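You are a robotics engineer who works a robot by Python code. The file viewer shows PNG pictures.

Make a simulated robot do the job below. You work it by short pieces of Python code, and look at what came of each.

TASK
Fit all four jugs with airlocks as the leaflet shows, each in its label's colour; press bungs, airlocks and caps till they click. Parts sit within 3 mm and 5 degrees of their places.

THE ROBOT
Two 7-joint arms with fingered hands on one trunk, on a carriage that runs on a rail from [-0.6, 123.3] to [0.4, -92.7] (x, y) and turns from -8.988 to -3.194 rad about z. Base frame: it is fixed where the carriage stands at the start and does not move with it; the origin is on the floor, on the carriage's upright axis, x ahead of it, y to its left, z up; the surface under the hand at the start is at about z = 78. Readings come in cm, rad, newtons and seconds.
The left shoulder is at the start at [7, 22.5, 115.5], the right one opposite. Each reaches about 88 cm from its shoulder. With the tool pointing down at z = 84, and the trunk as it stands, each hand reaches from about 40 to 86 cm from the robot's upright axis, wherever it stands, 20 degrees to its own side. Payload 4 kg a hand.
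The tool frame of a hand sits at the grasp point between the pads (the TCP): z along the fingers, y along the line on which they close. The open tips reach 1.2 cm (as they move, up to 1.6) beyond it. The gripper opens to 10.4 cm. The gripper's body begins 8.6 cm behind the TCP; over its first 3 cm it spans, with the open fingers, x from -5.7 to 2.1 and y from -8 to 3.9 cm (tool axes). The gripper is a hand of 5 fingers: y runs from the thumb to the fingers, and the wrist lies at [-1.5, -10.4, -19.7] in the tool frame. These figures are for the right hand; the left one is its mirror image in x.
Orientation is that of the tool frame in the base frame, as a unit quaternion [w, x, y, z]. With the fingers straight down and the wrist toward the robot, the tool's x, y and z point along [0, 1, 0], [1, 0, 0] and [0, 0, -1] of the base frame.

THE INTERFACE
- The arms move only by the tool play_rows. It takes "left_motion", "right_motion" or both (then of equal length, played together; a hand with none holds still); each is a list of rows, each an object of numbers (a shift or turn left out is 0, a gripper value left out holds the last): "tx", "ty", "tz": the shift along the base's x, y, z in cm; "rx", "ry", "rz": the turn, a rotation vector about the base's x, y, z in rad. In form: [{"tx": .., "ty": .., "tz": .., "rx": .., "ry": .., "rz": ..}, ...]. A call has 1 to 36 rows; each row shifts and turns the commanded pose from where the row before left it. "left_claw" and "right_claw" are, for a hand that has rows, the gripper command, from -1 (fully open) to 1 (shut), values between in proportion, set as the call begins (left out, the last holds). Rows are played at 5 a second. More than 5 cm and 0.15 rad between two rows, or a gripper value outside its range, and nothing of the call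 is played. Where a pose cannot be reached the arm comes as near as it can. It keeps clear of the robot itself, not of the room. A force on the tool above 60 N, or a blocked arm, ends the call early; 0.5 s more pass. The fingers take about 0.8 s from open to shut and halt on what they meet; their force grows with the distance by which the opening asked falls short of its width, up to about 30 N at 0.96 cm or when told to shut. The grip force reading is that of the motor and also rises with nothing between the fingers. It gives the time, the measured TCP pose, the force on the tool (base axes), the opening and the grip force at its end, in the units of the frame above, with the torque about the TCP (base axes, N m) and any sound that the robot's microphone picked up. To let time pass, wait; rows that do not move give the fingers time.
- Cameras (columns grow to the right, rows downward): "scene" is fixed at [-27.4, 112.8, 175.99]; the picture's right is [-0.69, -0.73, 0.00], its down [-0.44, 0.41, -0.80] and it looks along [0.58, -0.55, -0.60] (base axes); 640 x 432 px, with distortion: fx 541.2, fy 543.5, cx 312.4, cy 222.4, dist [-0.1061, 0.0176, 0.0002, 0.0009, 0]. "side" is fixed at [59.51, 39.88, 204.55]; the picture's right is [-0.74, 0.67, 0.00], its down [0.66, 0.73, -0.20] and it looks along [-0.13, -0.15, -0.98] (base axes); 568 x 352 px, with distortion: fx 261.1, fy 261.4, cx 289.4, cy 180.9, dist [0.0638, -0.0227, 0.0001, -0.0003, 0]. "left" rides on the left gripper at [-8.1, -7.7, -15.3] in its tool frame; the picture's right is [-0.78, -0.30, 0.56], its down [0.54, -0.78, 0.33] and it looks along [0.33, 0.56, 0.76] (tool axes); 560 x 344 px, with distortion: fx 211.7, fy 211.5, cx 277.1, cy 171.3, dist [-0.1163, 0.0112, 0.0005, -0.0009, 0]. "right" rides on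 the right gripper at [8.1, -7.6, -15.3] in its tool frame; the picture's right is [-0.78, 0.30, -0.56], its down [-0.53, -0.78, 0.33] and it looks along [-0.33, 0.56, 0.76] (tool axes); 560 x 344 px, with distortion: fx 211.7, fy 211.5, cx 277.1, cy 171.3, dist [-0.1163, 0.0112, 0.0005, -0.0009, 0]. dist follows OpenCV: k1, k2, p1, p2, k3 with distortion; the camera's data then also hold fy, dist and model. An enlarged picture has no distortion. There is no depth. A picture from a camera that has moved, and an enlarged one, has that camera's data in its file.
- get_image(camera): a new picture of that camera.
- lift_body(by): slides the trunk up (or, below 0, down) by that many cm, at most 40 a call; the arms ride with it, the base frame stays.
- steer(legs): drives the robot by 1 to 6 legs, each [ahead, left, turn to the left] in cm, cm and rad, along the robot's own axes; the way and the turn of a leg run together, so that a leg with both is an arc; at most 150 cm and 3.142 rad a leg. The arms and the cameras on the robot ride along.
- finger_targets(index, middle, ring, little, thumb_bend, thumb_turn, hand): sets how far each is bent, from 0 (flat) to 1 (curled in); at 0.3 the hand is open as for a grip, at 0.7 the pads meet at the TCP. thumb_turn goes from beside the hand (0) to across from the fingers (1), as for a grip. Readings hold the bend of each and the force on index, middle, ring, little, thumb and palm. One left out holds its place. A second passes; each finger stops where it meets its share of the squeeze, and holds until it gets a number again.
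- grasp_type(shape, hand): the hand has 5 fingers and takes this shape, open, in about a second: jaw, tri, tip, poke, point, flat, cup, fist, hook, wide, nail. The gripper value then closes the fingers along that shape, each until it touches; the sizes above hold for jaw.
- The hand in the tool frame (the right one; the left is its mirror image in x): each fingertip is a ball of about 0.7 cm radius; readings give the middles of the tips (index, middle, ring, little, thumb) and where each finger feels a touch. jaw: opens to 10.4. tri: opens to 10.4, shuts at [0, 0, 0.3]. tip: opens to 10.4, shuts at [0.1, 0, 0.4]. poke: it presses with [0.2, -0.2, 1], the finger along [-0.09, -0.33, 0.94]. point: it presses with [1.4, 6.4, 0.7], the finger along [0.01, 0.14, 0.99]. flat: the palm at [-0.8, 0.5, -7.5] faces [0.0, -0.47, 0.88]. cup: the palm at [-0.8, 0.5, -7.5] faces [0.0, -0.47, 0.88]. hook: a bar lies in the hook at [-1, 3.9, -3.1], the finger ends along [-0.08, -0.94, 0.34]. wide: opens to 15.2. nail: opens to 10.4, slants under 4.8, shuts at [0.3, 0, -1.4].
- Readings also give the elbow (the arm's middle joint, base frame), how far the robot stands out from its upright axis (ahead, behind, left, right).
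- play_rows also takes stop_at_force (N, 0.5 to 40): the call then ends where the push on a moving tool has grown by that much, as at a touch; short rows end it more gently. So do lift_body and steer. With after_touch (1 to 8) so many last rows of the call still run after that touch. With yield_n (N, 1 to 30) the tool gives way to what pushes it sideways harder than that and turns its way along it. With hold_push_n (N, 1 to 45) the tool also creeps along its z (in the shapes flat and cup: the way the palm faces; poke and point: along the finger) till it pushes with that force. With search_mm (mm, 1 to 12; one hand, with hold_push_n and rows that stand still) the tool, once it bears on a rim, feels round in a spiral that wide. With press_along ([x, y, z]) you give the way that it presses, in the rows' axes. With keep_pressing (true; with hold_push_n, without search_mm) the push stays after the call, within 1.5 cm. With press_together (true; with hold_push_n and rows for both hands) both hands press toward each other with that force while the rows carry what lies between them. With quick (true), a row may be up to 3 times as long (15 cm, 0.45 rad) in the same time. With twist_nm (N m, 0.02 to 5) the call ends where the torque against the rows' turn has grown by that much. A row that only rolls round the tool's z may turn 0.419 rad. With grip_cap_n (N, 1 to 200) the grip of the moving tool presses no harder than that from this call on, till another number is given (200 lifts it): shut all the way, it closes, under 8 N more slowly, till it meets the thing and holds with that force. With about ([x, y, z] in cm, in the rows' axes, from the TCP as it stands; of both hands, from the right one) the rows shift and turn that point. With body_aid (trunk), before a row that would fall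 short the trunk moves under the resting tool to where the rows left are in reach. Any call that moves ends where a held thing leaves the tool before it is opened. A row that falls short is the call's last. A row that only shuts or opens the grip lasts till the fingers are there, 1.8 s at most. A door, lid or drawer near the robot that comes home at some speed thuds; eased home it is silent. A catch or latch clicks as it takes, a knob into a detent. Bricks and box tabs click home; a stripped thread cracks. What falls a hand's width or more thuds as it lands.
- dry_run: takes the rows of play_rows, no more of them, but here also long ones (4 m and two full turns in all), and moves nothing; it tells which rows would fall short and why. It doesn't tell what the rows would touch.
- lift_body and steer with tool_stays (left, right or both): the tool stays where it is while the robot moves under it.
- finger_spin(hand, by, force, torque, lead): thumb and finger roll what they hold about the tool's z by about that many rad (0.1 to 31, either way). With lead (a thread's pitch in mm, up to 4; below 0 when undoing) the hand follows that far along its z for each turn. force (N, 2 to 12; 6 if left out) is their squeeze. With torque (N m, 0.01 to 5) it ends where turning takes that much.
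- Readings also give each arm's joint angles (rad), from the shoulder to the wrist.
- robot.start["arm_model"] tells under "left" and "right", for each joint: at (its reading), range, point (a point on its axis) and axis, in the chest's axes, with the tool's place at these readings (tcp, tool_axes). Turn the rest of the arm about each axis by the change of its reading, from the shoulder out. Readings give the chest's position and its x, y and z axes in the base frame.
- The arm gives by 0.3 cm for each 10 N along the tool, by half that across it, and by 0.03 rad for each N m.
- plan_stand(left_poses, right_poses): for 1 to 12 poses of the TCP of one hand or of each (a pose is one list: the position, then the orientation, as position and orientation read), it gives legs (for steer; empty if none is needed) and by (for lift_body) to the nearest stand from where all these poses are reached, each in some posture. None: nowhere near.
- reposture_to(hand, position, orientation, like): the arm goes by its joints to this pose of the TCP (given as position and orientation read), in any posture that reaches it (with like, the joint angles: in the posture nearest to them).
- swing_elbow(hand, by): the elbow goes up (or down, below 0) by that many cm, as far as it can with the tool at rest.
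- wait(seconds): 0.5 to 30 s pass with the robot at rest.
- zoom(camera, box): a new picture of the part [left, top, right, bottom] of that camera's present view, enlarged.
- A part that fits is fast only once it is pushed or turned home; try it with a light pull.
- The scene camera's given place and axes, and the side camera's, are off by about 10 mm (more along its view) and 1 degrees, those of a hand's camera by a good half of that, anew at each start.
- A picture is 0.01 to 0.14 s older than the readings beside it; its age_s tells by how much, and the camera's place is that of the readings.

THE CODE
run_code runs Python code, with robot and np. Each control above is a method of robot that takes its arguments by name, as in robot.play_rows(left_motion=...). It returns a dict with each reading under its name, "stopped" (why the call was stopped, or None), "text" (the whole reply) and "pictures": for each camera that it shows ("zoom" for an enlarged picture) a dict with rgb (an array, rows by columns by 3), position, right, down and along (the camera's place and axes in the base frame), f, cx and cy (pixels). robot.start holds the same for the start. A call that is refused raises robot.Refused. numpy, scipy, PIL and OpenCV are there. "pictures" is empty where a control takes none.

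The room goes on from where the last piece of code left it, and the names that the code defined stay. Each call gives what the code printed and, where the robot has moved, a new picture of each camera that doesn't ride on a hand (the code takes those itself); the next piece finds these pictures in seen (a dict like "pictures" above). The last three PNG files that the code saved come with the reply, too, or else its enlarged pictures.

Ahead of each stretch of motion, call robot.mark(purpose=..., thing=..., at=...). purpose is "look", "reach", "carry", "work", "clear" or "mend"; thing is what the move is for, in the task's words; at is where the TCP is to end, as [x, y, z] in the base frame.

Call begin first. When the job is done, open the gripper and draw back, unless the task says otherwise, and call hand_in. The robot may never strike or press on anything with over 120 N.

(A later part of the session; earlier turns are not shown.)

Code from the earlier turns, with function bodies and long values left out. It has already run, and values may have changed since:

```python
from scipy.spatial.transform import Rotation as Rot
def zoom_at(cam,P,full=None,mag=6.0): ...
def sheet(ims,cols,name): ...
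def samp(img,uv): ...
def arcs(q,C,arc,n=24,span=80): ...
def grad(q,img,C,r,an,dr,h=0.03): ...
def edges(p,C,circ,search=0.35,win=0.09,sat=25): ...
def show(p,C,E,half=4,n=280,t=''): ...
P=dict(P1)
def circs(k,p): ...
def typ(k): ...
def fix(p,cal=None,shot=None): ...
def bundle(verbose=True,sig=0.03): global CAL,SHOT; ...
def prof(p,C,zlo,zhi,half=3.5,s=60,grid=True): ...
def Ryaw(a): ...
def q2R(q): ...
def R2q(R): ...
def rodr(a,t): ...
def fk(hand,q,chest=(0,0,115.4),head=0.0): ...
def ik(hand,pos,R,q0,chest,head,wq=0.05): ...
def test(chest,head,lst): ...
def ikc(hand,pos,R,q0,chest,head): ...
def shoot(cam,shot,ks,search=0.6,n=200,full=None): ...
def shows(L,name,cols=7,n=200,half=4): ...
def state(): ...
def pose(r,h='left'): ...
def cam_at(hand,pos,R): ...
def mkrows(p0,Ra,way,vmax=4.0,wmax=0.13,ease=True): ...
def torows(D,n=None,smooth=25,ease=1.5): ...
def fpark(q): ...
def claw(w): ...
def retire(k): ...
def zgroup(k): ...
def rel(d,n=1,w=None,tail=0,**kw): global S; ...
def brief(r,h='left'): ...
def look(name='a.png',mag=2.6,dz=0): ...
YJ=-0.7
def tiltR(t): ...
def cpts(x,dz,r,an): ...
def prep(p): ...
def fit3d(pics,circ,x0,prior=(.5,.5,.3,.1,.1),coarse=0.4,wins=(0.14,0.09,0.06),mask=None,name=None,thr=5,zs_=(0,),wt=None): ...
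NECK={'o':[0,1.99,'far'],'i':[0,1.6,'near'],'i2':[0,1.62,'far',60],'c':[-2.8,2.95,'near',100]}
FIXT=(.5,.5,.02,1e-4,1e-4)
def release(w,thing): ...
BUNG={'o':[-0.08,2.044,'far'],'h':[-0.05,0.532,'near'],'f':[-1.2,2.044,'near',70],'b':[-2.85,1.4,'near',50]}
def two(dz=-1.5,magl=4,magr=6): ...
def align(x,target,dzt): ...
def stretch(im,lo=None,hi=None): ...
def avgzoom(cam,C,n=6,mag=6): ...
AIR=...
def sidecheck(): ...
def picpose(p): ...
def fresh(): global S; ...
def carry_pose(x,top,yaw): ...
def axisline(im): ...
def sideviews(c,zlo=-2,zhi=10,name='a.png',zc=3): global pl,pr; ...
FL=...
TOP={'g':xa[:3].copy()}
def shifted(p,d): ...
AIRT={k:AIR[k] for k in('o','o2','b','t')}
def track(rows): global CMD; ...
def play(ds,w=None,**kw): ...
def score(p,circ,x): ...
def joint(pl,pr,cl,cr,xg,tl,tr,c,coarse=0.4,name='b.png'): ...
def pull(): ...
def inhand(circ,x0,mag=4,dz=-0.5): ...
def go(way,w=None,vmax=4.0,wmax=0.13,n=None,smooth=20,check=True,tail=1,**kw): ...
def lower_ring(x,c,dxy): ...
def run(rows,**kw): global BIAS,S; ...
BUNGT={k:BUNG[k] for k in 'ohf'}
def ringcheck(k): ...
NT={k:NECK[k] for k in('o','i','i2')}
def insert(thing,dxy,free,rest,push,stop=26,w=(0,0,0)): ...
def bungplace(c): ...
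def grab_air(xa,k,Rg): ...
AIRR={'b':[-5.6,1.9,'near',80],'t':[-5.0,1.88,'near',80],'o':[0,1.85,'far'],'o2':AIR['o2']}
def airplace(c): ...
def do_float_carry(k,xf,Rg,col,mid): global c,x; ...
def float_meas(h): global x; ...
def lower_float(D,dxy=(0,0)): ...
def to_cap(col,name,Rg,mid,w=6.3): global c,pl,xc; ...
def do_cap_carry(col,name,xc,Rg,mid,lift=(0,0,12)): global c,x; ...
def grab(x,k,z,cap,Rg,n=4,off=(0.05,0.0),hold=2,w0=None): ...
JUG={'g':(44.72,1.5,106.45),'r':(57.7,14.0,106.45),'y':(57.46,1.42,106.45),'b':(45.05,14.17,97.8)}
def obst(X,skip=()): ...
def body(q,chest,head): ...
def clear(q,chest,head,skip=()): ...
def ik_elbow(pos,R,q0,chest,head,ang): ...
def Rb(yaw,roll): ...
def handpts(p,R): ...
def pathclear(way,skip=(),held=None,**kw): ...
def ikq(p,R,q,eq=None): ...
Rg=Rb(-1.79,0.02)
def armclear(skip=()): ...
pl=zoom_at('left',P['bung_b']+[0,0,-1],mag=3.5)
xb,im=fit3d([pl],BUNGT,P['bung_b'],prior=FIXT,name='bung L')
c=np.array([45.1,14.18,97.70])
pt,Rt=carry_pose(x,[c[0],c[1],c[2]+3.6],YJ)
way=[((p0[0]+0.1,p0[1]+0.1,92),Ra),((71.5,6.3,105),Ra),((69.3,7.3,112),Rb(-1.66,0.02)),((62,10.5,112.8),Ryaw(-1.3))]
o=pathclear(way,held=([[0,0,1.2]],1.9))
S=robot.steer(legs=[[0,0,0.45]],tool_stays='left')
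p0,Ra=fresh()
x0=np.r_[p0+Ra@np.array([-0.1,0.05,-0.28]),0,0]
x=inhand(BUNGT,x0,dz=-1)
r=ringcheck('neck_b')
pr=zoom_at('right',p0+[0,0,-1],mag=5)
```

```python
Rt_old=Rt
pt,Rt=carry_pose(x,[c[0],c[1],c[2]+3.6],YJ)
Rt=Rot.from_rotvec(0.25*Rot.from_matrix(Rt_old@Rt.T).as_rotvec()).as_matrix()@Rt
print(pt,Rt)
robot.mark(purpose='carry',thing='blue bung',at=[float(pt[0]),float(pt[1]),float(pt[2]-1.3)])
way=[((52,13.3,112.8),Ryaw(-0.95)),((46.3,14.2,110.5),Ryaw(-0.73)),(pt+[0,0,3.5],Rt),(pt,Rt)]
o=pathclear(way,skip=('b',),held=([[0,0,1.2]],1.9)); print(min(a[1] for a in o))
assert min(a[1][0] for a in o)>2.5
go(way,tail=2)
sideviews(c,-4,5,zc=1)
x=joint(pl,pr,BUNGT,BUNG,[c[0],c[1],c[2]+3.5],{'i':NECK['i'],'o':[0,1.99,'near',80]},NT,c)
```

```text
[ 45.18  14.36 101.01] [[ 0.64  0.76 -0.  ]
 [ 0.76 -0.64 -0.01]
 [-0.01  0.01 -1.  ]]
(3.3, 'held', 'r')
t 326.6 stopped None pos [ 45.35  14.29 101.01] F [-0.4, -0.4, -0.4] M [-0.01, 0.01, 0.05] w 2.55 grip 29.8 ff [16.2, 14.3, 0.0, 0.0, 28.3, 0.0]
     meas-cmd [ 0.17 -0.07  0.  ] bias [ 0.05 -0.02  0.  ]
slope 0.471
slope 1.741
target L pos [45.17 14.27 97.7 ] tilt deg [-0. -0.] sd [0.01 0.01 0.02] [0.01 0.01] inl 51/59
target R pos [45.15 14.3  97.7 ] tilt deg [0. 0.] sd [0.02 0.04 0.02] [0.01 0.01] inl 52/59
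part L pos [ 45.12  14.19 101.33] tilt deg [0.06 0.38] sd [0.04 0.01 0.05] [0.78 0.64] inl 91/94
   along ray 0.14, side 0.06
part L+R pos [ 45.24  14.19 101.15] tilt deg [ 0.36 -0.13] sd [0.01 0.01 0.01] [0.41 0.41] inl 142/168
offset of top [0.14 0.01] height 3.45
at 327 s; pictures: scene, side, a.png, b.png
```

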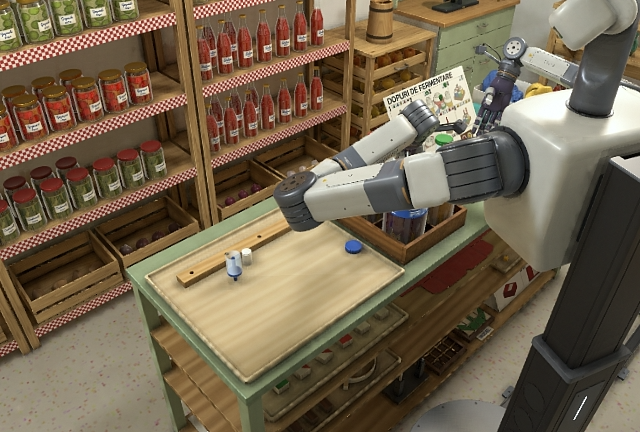

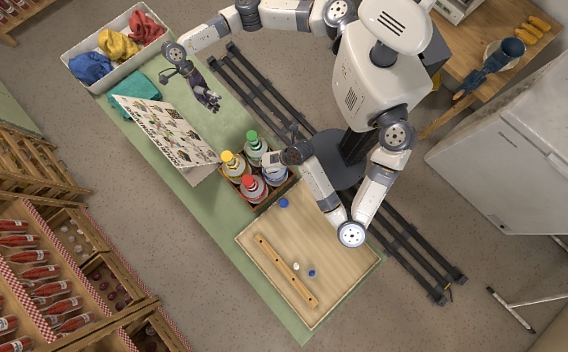

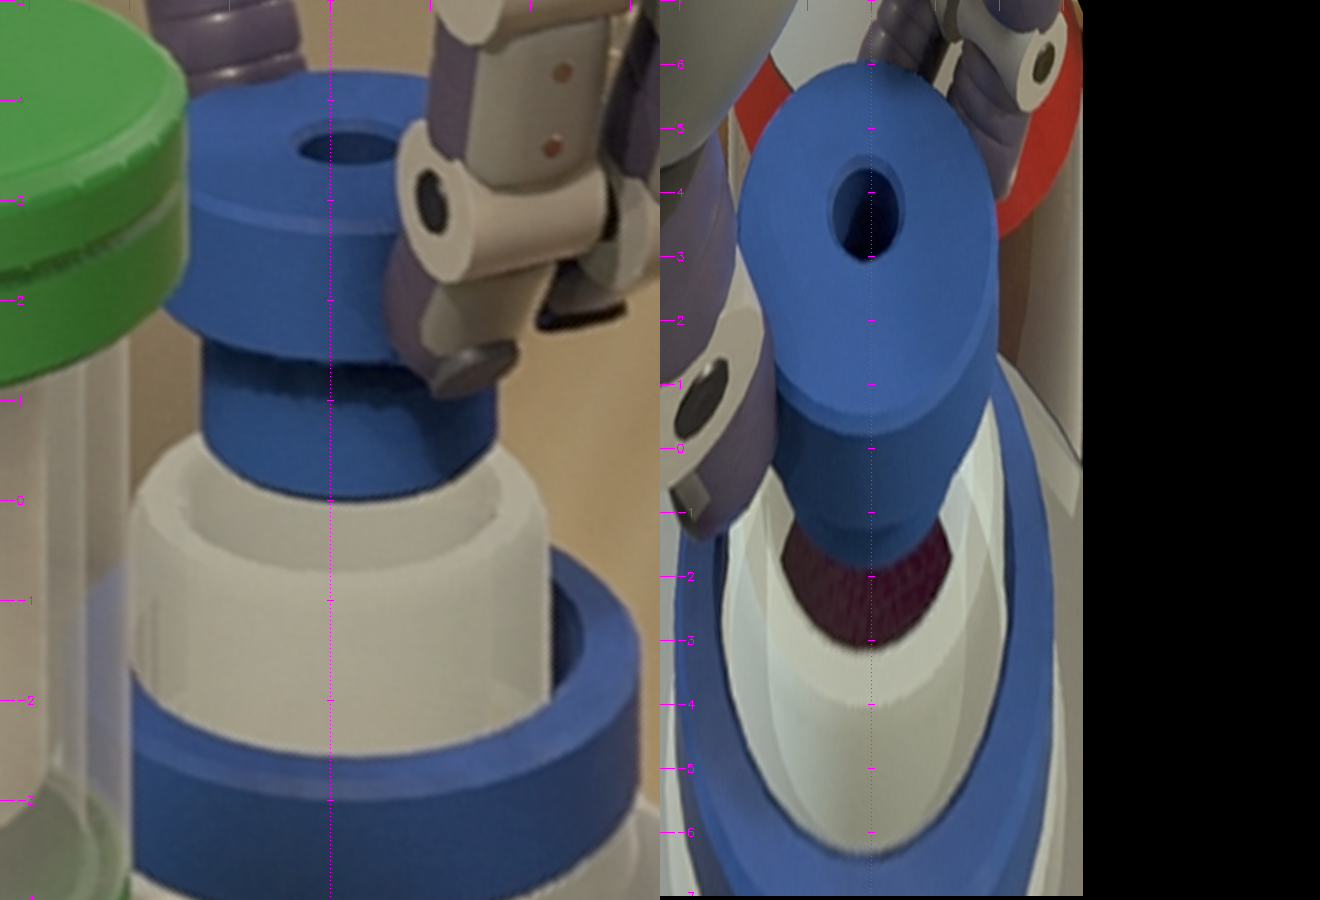

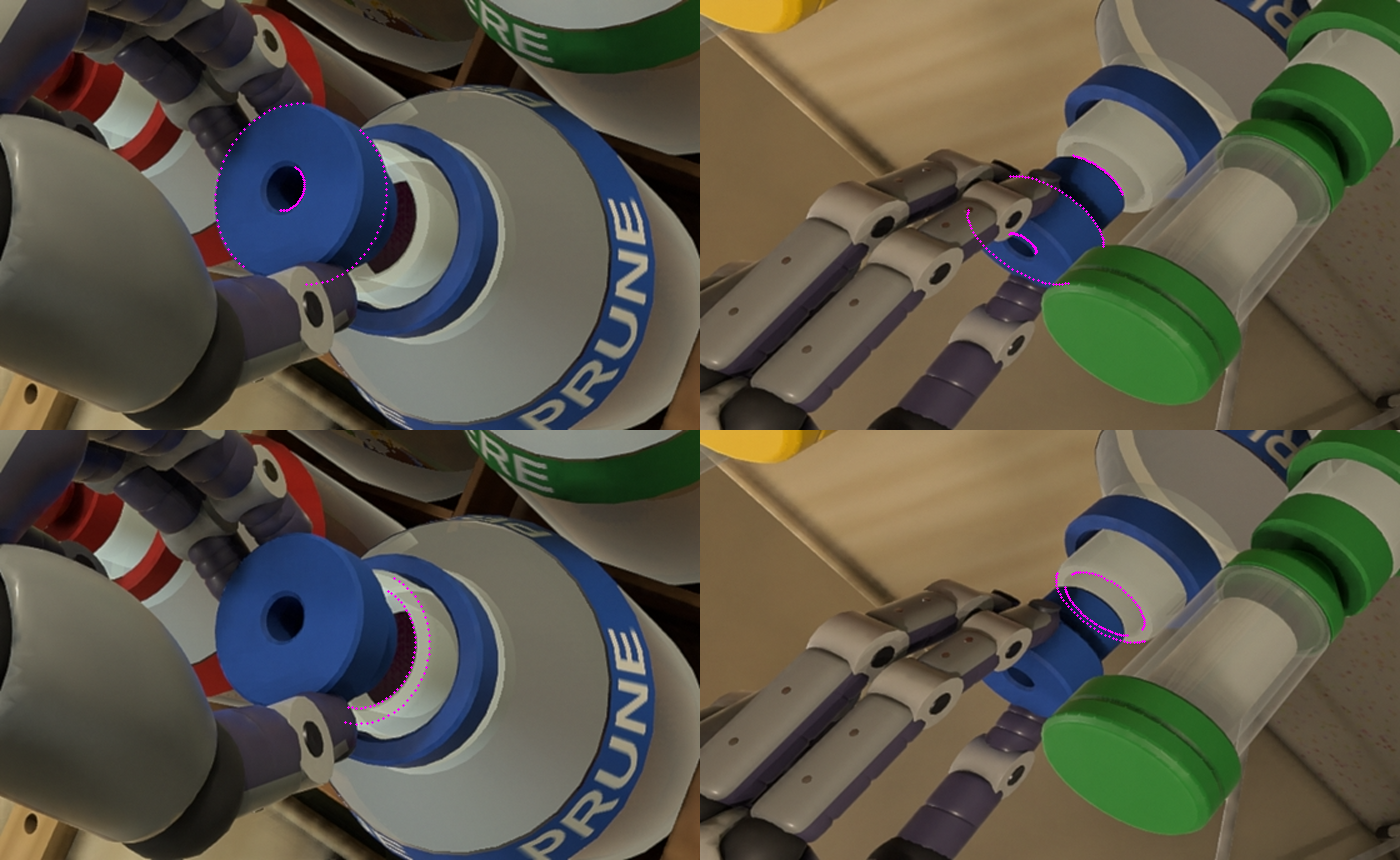

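```python
ok=insert('blue bung',(-0.12,-0.0),3.47-2.3,0.92,22)
print('snap',ok)
if ok: pull()
sideviews(c,-4,5,zc=1)
```

```text
t 328.1 stopped None pos [45.15 14.25 99.94] F [1.4, -1.2, 2.2] M [-0.04, -0.02, -0.01] w 2.53 grip 30.0 ff [16.9, 15.7, 0.0, 0.1, 28.4, 0.1]
     meas-cmd [ 0.09 -0.11  0.1 ] bias [ 0.05 -0.02  0.  ]
t 331.3 stopped None pos [45.11 14.21 98.7 ] F [0.2, 0.4, 25.2] M [0.0, 0.04, -0.01] w 2.71 grip 29.9 ff [16.0, 22.4, 0.0, 0.1, 32.2, 0.1]
   >> heard: snap
     meas-cmd [ 0.05 -0.15  1.15] bias [ 0.05 -0.02  0.  ]
snap True
t 333.6 stopped None pos [45.11 14.23 98.91] F [0.2, -1.5, -12.4] M [0.0, -0.03, 0.02] w 2.51 grip 29.9 ff [14.8, 11.8, 0.0, 0.0, 26.2, 0.0]
     meas-cmd [ 0.05 -0.13 -0.58] bias [ 0.05 -0.02  0.  ]
pull holds 0.21
slope 0.469
slope 1.528
at 334 s; pictures: scene, side, a.png
```

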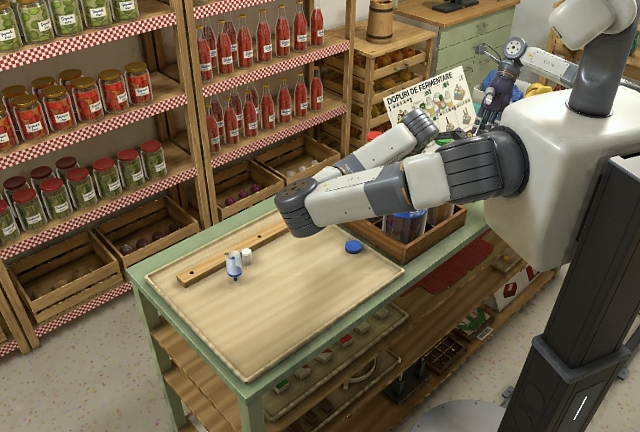

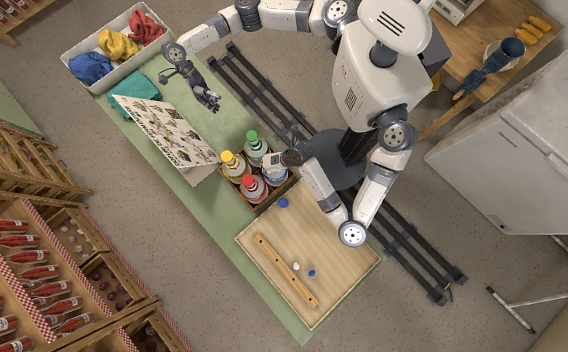

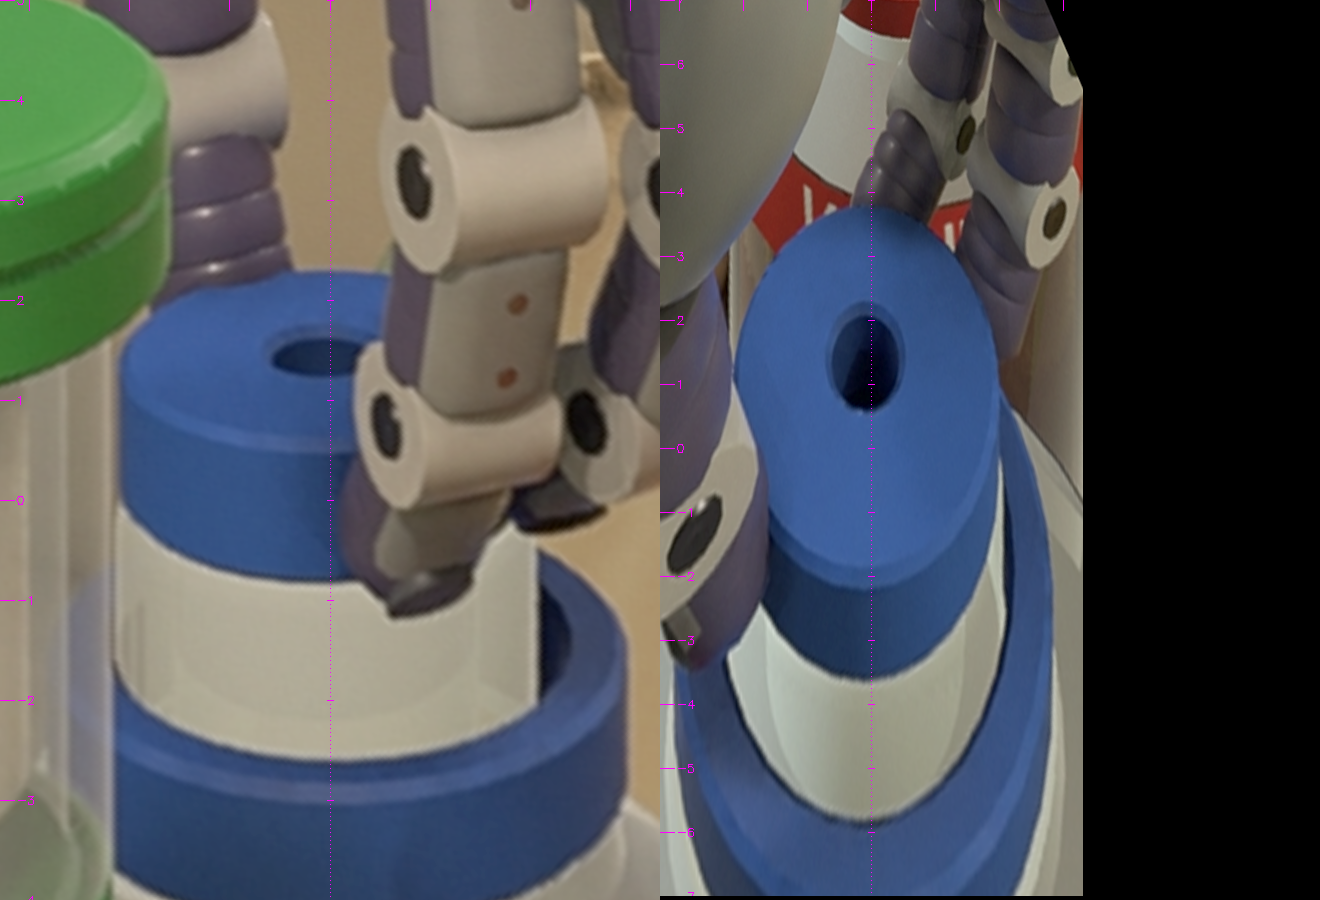

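```python
release(6.4,'blue bung')
JUG['b']=(45.1,14.2,99.1)
Rg=Ryaw(-0.25); a=P['air_b']
robot.mark(purpose='reach',thing='blue airlock',at=[float(a[0]),float(a[1]),float(a[2]-2.5)])
p0,Ra=pose(S)
way=[(p0+[0,0,3.2],Ra),((49.5,24,103.5),Ryaw(-0.62)),((58,45,99),Ryaw(-0.38)),((a[0],a[1],93.5),Rg),((a[0],a[1],89.4),Rg)]
o=pathclear(way,skip=('b',)); print(min(k[1] for k in o)); assert min(k[1][0] for k in o)>2.5
go(way,tail=2)
pl=zoom_at('left',a+[0,0,-2],mag=3.2); xa,im=fit3d([pl],AIRT,a,prior=FIXT,name='air L')
xb_,im2=bungplace(c)
sheet(im+im2,2,'a.png')
```

```text
t 336.3 stopped None pos [45.08 14.43 98.83] F [-0.3, -0.3, -1.3] M [-0.01, -0.01, -0.01] w 6.38 grip 0.1 ff [0.0, 0.0, 0.1, 0.1, 0.1, 0.0]
     meas-cmd [ 0.02  0.07 -0.66] bias [ 0.05 -0.02  0.  ]
(2.8, 'fing', 'r')
t 340.0 stopped None pos [63.06 58.45 89.63] F [0.4, -0.6, -0.3] M [-0.02, 0.01, 0.0] w 6.37 grip 0.0 ff [0.1, 0.0, 0.1, 0.1, 0.0, 0.1]
     meas-cmd [0.15 0.01 0.06] bias [ 0.08 -0.01  0.02]
air L pos [63.   58.41 87.01] tilt deg [-0.  0.] sd [0.01 0.01 0.02] [0.01 0.01] inl 121/131
bung R+side pos [45.   14.23 99.09] tilt deg [0.12 0.34] sd [0.01 0.01 0.01] [0.47 0.42] inl 112/128
at 340 s; pictures: scene, side, a.png
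```

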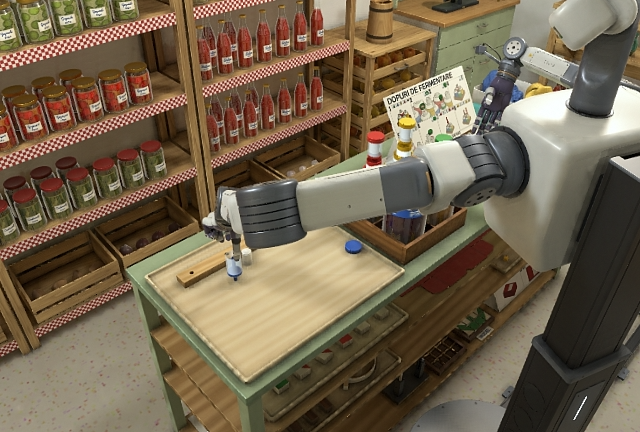

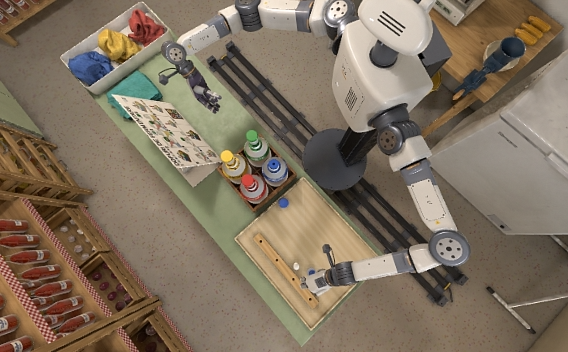

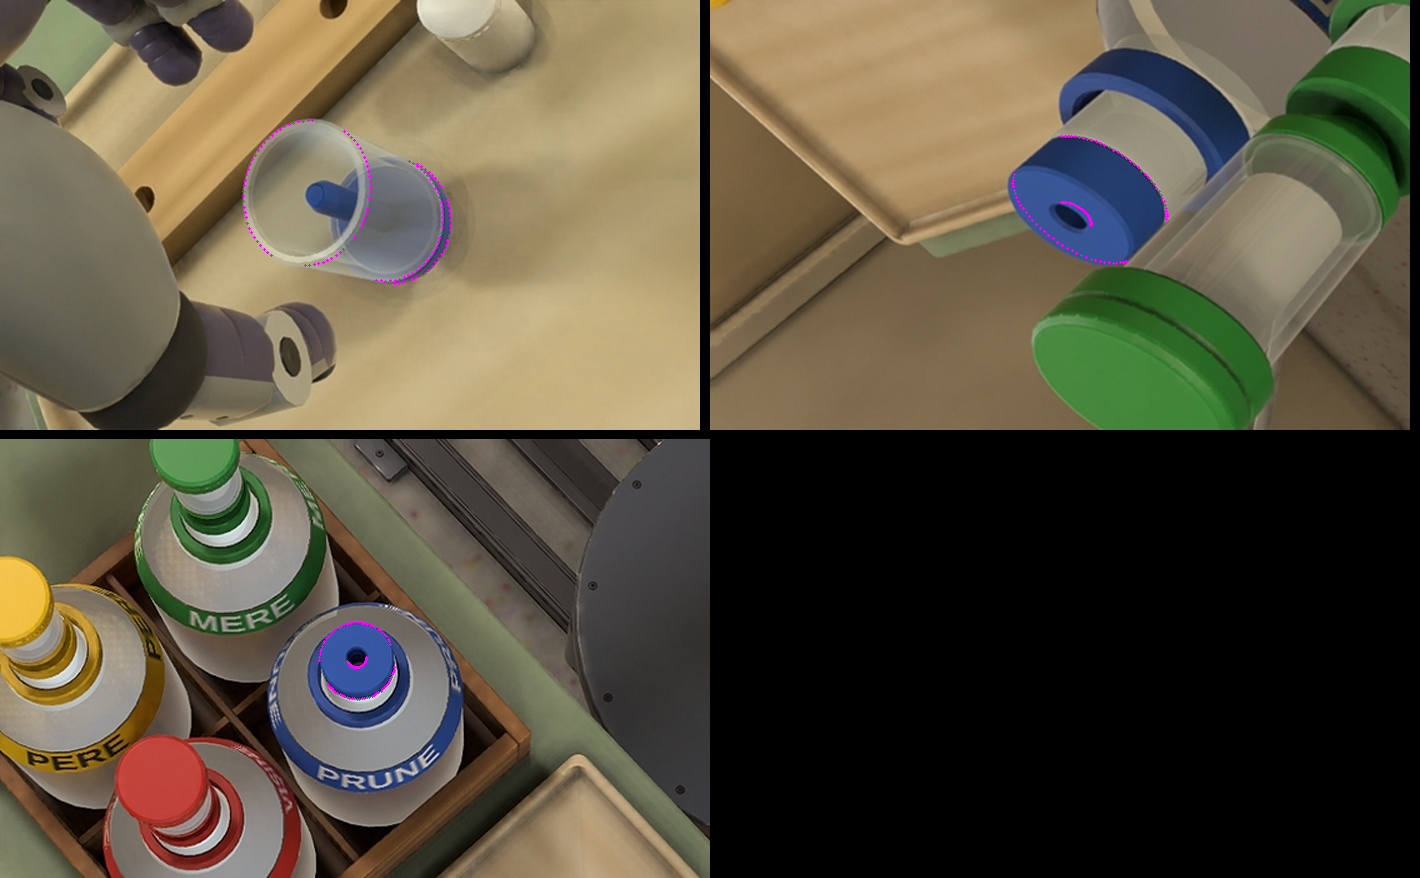

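```python
x=grab_air(xa,'air_b',Rg)
```

```text
t 341.4 stopped None pos [62.91 58.38 84.41] F [-0.8, -0.1, 0.5] M [0.03, -0.01, -0.03] w 6.37 grip 0.1 ff [0.0, 0.0, 0.0, 0.1, 0.0, 0.0]
     meas-cmd [ 0.04  0.01 -0.04] bias [ 0.07 -0.01  0.  ]
t 343.1 stopped None pos [62.92 58.4  84.46] F [0.2, 0.5, -0.1] M [0.02, -0.03, -0.02] w 3.15 grip 4.4 ff [0.4, 1.1, 0.0, 0.1, 1.5, 0.1]
     meas-cmd [0.05 0.03 0.01] bias [ 0.07 -0.01  0.  ]
[[-0.9, 2.01, 0.36], [0.87, 1.75, 0.38], [2.49, -0.72, -5.49], [3.56, -0.76, -6.19], [0.02, -2.88, 0.27]]
t 344.0 stopped None pos [62.91 58.4  84.45] F [-0.5, -0.2, 0.7] M [0.02, 0.0, -0.02] w 2.66 grip 19.9 ff [10.6, 7.2, 0.0, 0.1, 18.6, 0.1]
     meas-cmd [ 0.04  0.03 -0.  ] bias [ 0.07 -0.01  0.  ]
[[-0.89, 1.93, 0.35], [0.89, 1.7, 0.29], [2.51, -0.76, -6.36], [3.63, -0.66, -6.79], [0.08, -2.6, 0.26]]
held pos [62.73 58.41 87.04] tilt deg [-0.2 -0.4] sd [0.02 0.01 0.03] [0.18 0.17] inl 151/165
in hand [-0.01 -0.09 -2.63]
at 344 s; pictures: scene, side, c.png
```

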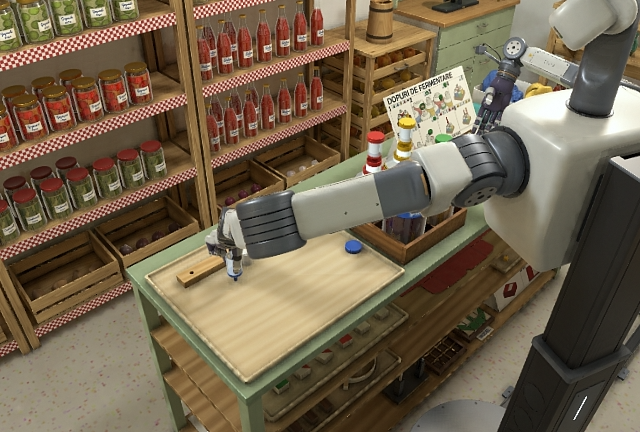

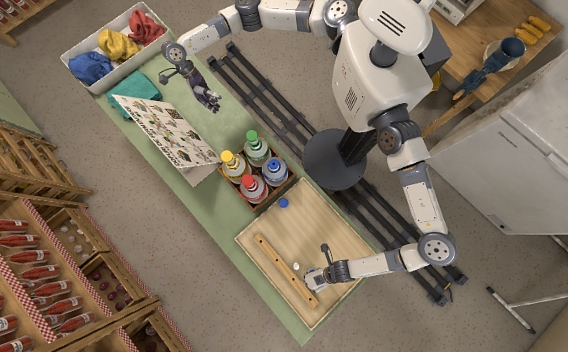

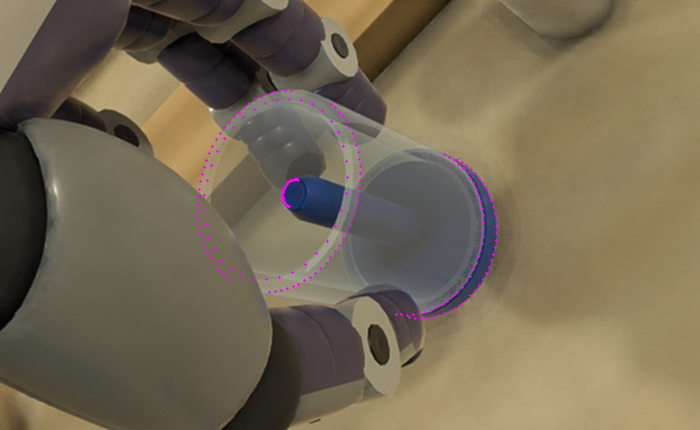

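```python
c=np.array([45.03,14.21,99.08]); p0,Ra=pose(S)
pt,Rt=carry_pose(x,[c[0],c[1],c[2]+9.06],YJ); print(pt)
robot.mark(purpose='carry',thing='blue airlock',at=[float(pt[0]),float(pt[1]),float(pt[2]-2.3)])
way=[(p0+[0,0,9],Ra),((57,43,102),Ryaw(-0.4)),((49,26,108),Ryaw(-0.62)),(pt+[0.3,2.5,3.3],Rt),(pt+[0,0,3.0],Rt),(pt,Rt)]
o=pathclear(way,skip=('b',),held=([[0,0,-2],[0,0,2.5]],2.0)); print(min(k[1] for k in o)); assert min(k[1][0] for k in o)>2.5
go(way,tail=2)
sideviews(c,-2,10,zc=3.6)
x=joint(pl,pr,AIR,AIRR,[c[0],c[1],c[2]+9.06],{'f':BUNG['f'],'t':[0,1.9,'near',70]},BUNGT,c)
print('tip offset',cpts(x,-8.36,0,np.array([0.]))[0]-c)
```

```text
[ 45.09  14.18 105.51]
(4.9, 'fing', 'r')
t 348.3 stopped None pos [ 45.1   14.33 105.34] F [-0.9, 0.4, 0.2] M [0.01, -0.01, -0.01] w 2.46 grip 19.6 ff [11.9, 7.4, 0.0, 0.1, 19.3, 0.0]
     meas-cmd [ 0.04  0.16 -0.18] bias [ 0.06  0.04 -0.05]
slope 0.439
slope 1.997
target L pos [45.04 14.12 99.08] tilt deg [ 0. -0.] sd [0.01 0.01 0.02] [0.01 0.01] inl 60/67
target R pos [44.98 14.6  99.08] tilt deg [-0. -0.] sd [0.02 0.05 0.02] [0.01 0.01] inl 58/61
part L pos [ 45.07  14.27 108.13] tilt deg [-0.85  2.13] sd [0.03 0.01 0.04] [0.19 0.19] inl 137/165
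   along ray 0.38, side -0.12
part L+R pos [ 45.27  14.25 107.89] tilt deg [-0.59  3.24] sd [0.01 0.01 0.01] [0.18 0.17] inl 158/235
offset of top [0.24 0.04] height 8.81
tip offset [-0.23 -0.04  0.47]
at 348 s; pictures: scene, side, a.png, b.png
```

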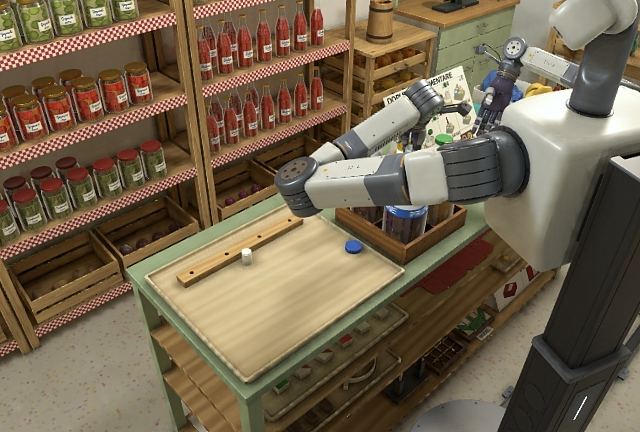

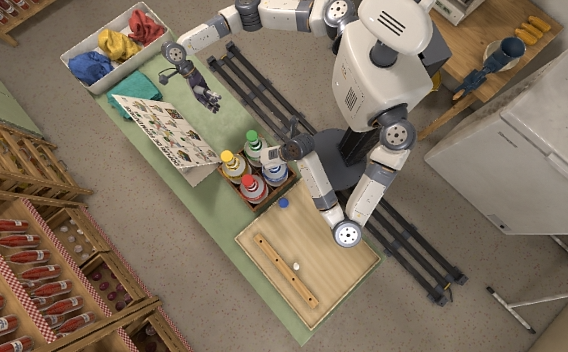

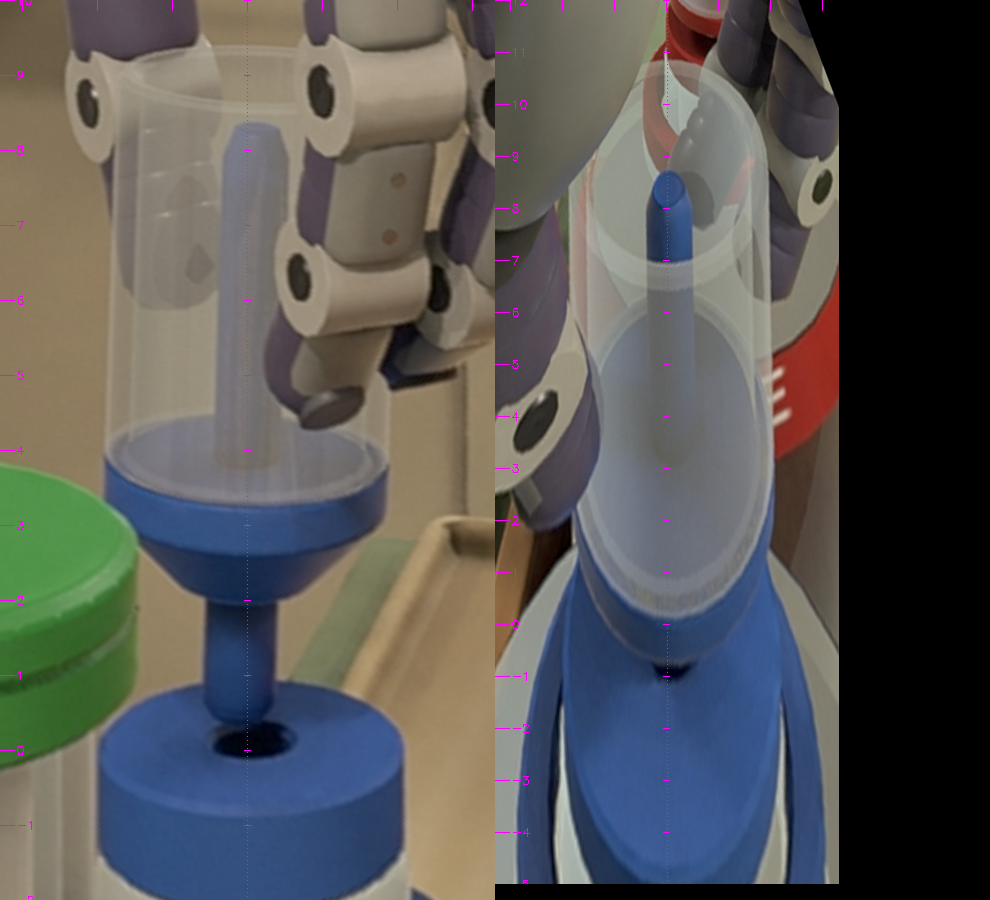

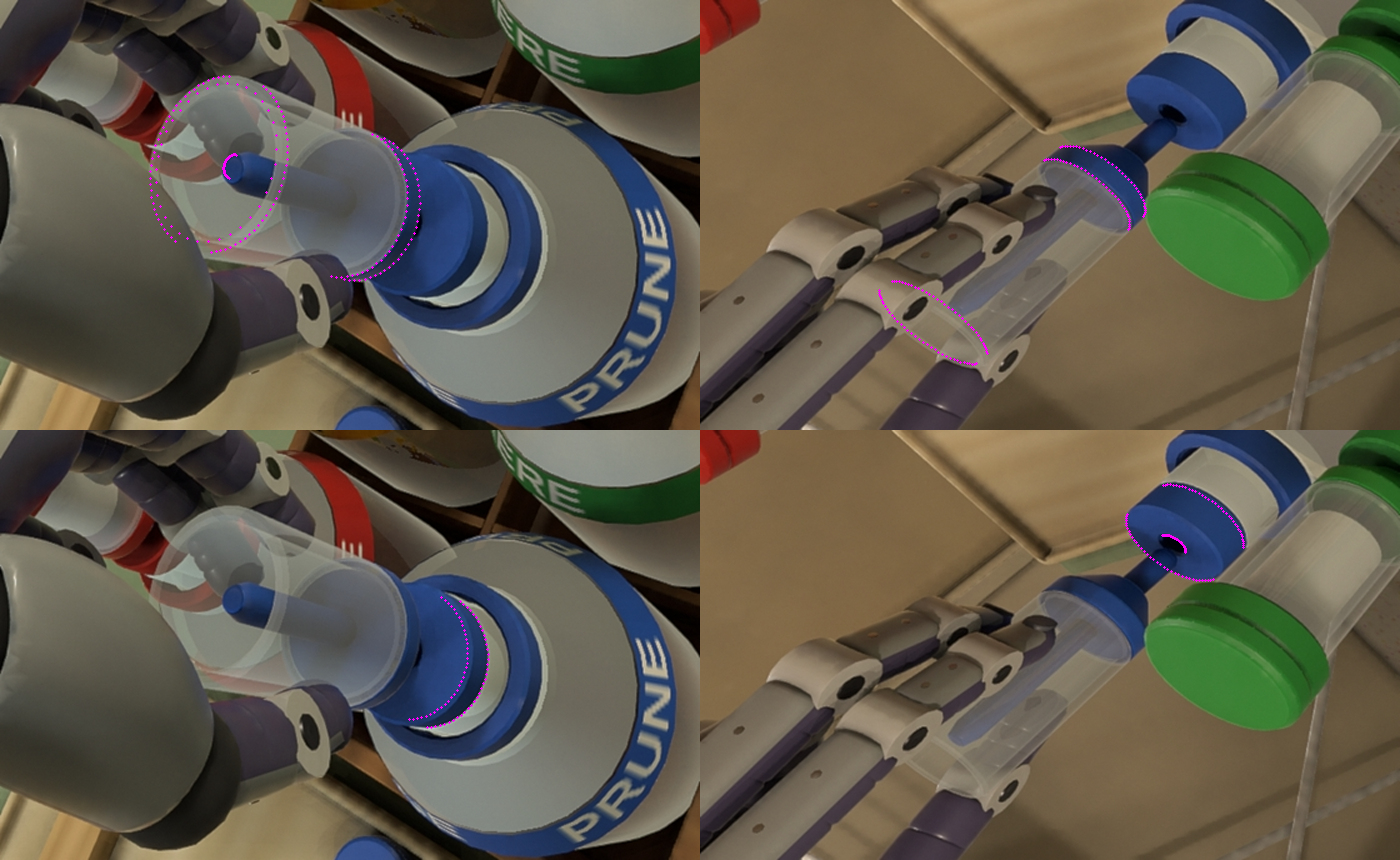

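```python
ok=insert('blue airlock',(0.0,-0.02),1.27,0.7,19,stop=22,w=(0.012,-0.033,0))
print('snap',ok)
if ok: pull()
sideviews(c,-2,10,zc=3.6)
```

```text
t 349.9 stopped None pos [ 45.18  14.21 104.34] F [-0.9, 1.0, -0.1] M [0.01, 0.02, 0.0] w 2.47 grip 19.7 ff [11.3, 7.0, 0.0, 0.0, 18.9, 0.0]
     meas-cmd [0.12 0.06 0.09] bias [ 0.08  0.05 -0.01]
t 352.5 stopped None pos [ 45.09  14.14 103.02] F [-0.1, 0.9, 14.8] M [0.09, 0.12, 0.04] w 2.45 grip 27.9 ff [16.9, 11.0, 0.1, 0.0, 29.5, 0.1]
   >> heard: snap
     meas-cmd [ 0.03 -0.01  0.65] bias [ 0.08  0.05 -0.01]
snap True
t 354.4 stopped None pos [ 45.22  14.09 103.3 ] F [-0.9, 0.2, -8.1] M [0.03, -0.01, -0.05] w 2.25 grip 28.0 ff [14.9, 10.3, 0.0, 0.0, 25.1, 0.0]
     meas-cmd [ 0.16 -0.06 -0.34] bias [ 0.08  0.05 -0.01]
pull holds 0.28
slope 0.439
slope 1.702
at 354 s; pictures: scene, side, a.png
```

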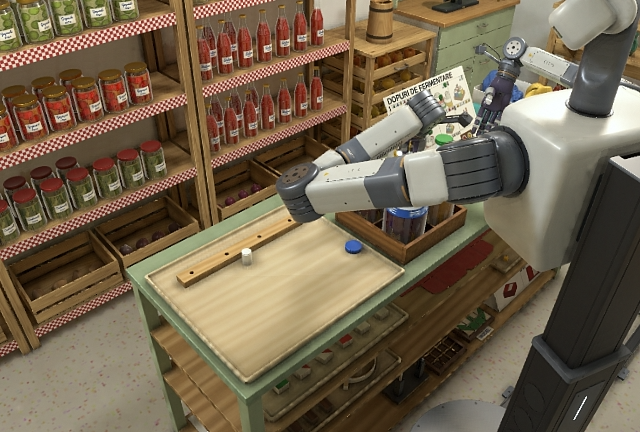

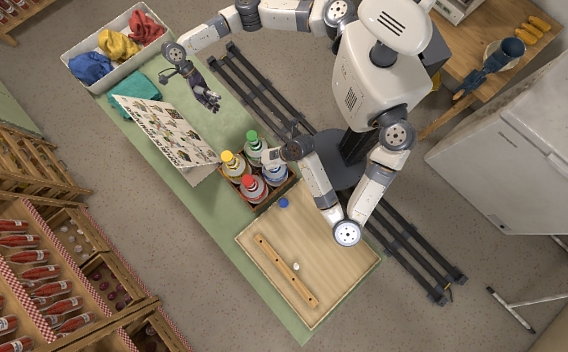

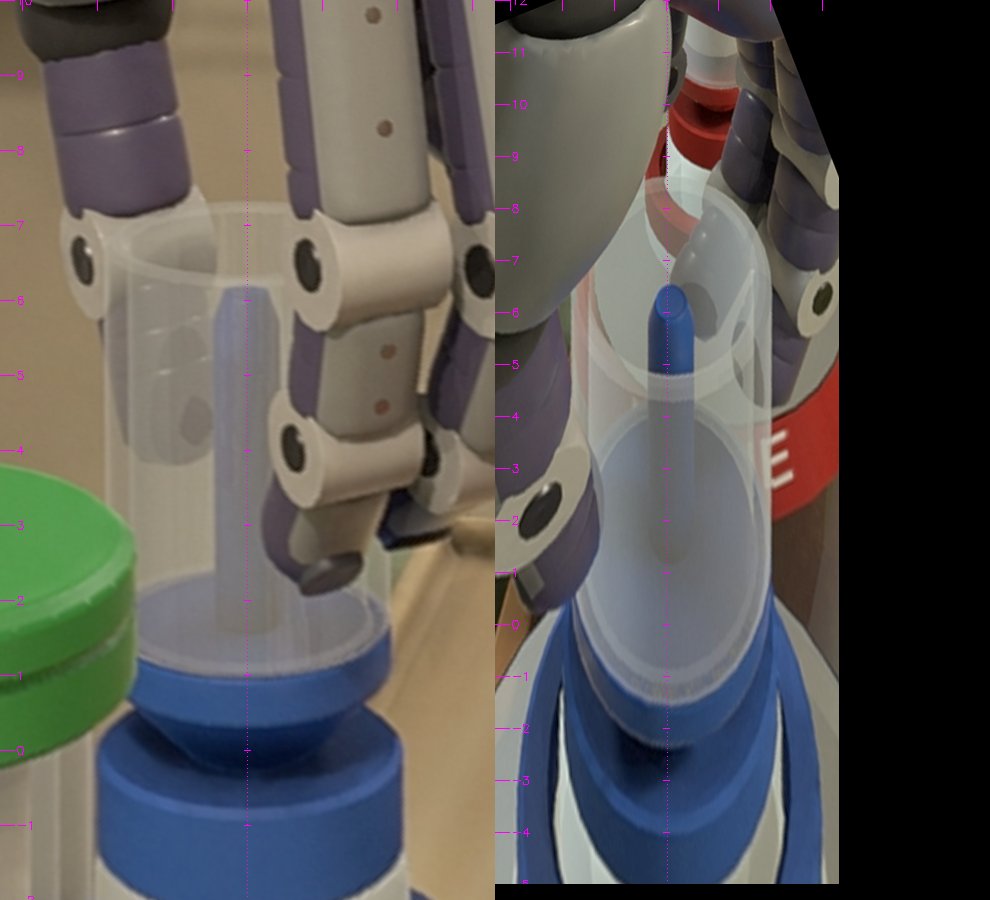

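```python
release(5.2,'blue airlock')
JUG['b']=(45.03,14.2,105.85)
Rg=Ryaw(-0.45); a=P['fl2']
robot.mark(purpose='reach',thing='float',at=[float(a[0]),float(a[1]),82.5])
p0,Ra=fresh()
way=[(p0+[0,0,6.0],Ra),((49.5,23,109),Ryaw(-0.65)),((60,42,98),Ryaw(-0.5)),((a[0],a[1],89.5),Rg),((a[0],a[1],85.2),Rg)]
o=pathclear(way,skip=('b',)); print(min(k[1] for k in o)); print([k[0] for k in o[:7]]); assert min(k[1][0] for k in o)>2.5
go(way,tail=2)
pl=zoom_at('left',a+[0,0,-1.5],mag=3.5); xf,im=fit3d([pl],FL,a,prior=FIXT,name='float L')
xa_,im2=airplace(c)
sheet(im+im2,2,'a.png')
```

```text
t 356.8 stopped None pos [ 45.22  14.08 103.25] F [0.1, 0.0, -0.1] M [0.02, 0.01, 0.02] w 5.23 grip 0.1 ff [0.0, 0.0, 0.0, 0.0, 0.0, 0.0]
     meas-cmd [ 0.16 -0.07 -0.39] bias [ 0.08  0.05 -0.01]
(4.2, 'fing', 'r')
[[45.2, 14.2, 104.7], [45.2, 14.3, 107.2], [46.1, 16.0, 109.1], [47.7, 19.4, 109.1], [49.5, 22.8, 108.7], [51.2, 26.0, 107.3], [52.9, 29.1, 105.5]]
t 360.8 stopped None pos [66.3  51.94 85.32] F [-0.5, 0.2, -0.2] M [-0.01, -0.01, -0.01] w 5.22 grip 0.1 ff [0.0, 0.0, 0.1, 0.0, 0.0, 0.1]
     meas-cmd [ 0.12 -0.14  0.03] bias [ 0.09 -0.01  0.  ]
float L pos [66.4  51.97 82.6 ] tilt deg [-0. -0.] sd [0.02 0.01 0.02] [0.01 0.01] inl 51/59
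air R+side pos [ 44.92  14.16 105.85] tilt deg [-1.08 -1.57] sd [0.01 0.01 0.01] [0.4  0.29] inl 98/141
at 361 s; pictures: scene, side, a.png
```

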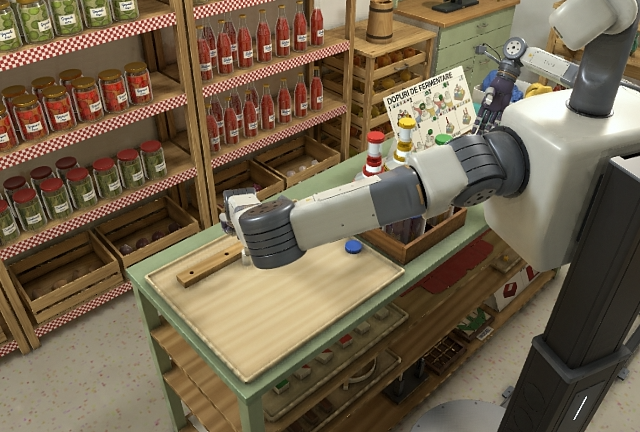

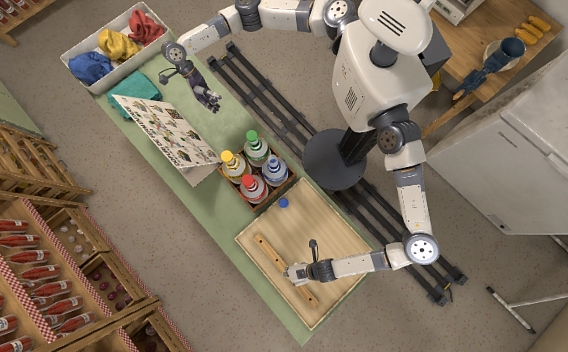

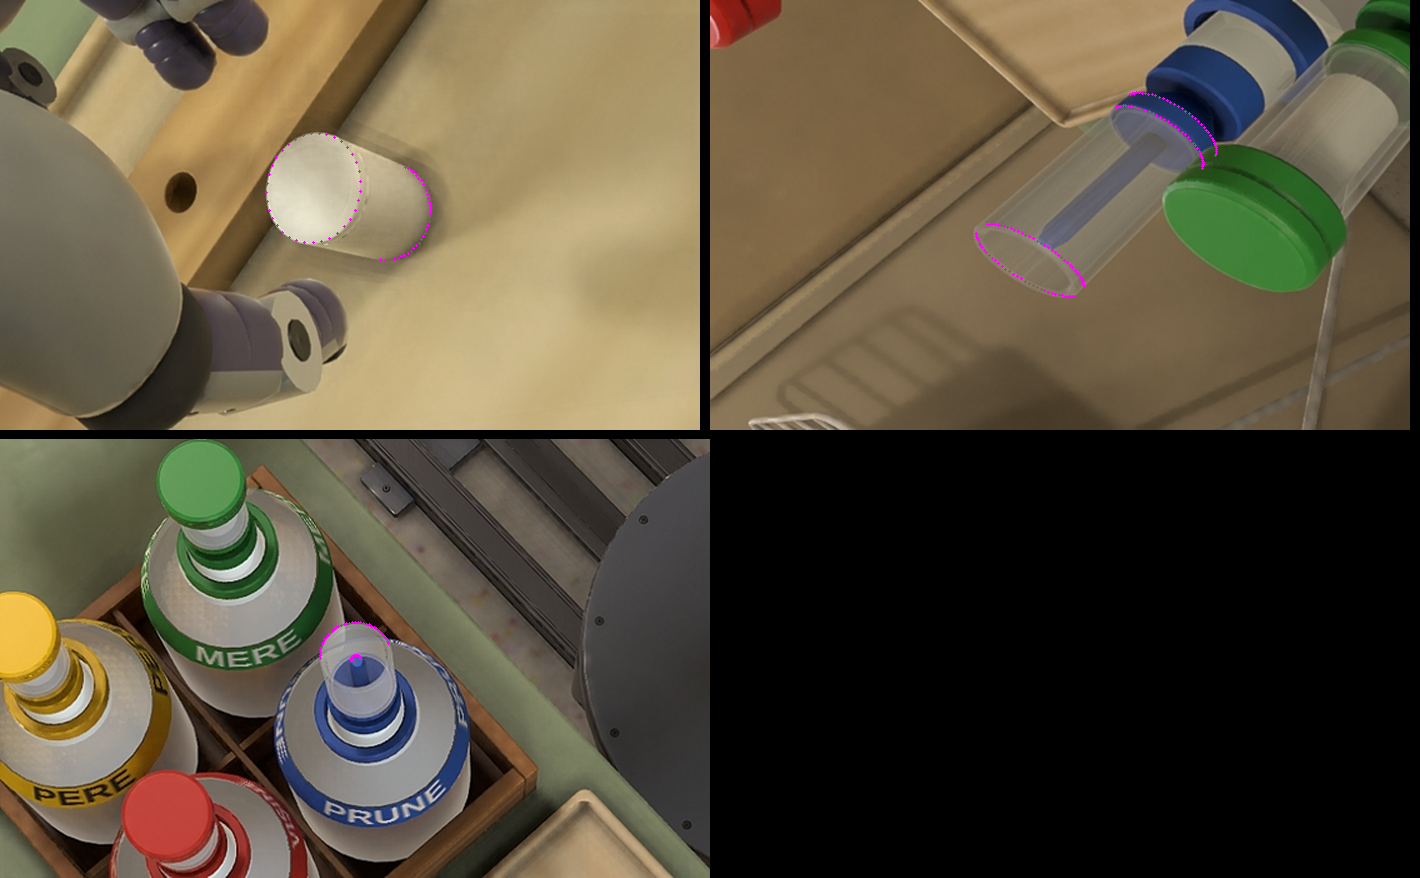

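```python
TOP['b']=np.array([44.96,14.18,105.85])
pr=zoom_at('right',TOP['b']+[0,0,-4],mag=5); pr['shot']='right2'
sheet([axisline(prof(pr,TOP['b'],-11,2,half=3.3,s=70))],1,'d.png')
do_float_carry('fl2',xf,Rg,'b',[((58,41,104),Ryaw(-0.55)),((49.5,25,112.5),Ryaw(-0.66))])
from PIL import Image
A=Image.open('a.png'); D_=Image.open('d.png'); W=Image.new('RGB',(A.width+D_.width,max(A.height,D_.height))); W.paste(A,(0,0)); W.paste(D_,(A.width,0)); W.save('a.png')
```

```text
slope 0.284
t 361.9 stopped None pos [66.32 52.09 82.42] F [-0.1, 0.3, -0.5] M [0.01, -0.05, 0.02] w 5.22 grip 0.0 ff [0.1, 0.1, 0.0, 0.0, 0.0, 0.0]
     meas-cmd [-0.    0.05 -0.07] bias [ 0.06  0.01 -0.02]
t 363.9 stopped None pos [66.32 52.1  82.45] F [0.4, 0.4, 0.1] M [0.01, -0.01, -0.05] w 1.65 grip 8.2 ff [4.5, 2.9, 0.0, 0.1, 7.3, 0.0]
     meas-cmd [-0.    0.06 -0.04] bias [ 0.06  0.01 -0.02]
[[-0.82, 1.38, 0.38], [0.86, 1.25, 0.29], [2.49, -0.66, -5.88], [3.58, -0.76, -6.56], [0.15, -1.99, 0.31]]
held pos [66.31 52.17 82.62] tilt deg [ 1.84 -0.69] sd [0.03 0.02 0.04] [0.28 0.32] inl 64/69
in hand [ 0.07  0.05 -0.2 ]
[ 44.87  14.15 110.35]
t 368.1 stopped None pos [ 44.88  13.95 110.17] F [-0.3, -0.6, 0.0] M [-0.02, 0.0, 0.01] w 1.46 grip 8.0 ff [5.8, 3.5, 0.0, 0.0, 7.8, 0.0]
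     meas-cmd [ 0.03 -0.17 -0.22] bias [ 0.05 -0.04 -0.08]
[1.131, 0.654, -0.958, 2.313, 0.929, -1.728, 1.011] [45.01, 49.99, 115.42]
slope 0.283
slope 1.796
target L pos [ 44.95  14.12 105.85] tilt deg [ 0. -0.] sd [0.01 0.01 0.02] [0.01 0.01] inl 87/94
target R pos [ 45.08  14.12 105.87] tilt deg [-0.  0.] sd [0.02 0.05 0.02] [0.01 0.01] inl 61/90
part L pos [ 44.75  14.03 110.62] tilt deg [0.3  0.88] sd [0.04 0.01 0.06] [0.28 0.33] inl 68/70
   along ray 0.10, side -0.12
part L+R pos [ 44.8   14.04 110.53] tilt deg [0.19 0.97] sd [0.01 0.01 0.01] [0.28 0.25] inl 101/118
offset of top [-0.16 -0.14] height 4.68
bottom offset [-0.23 -0.13  0.68]
at 368 s; pictures: scene, side, c.png, b.png, a.png
```

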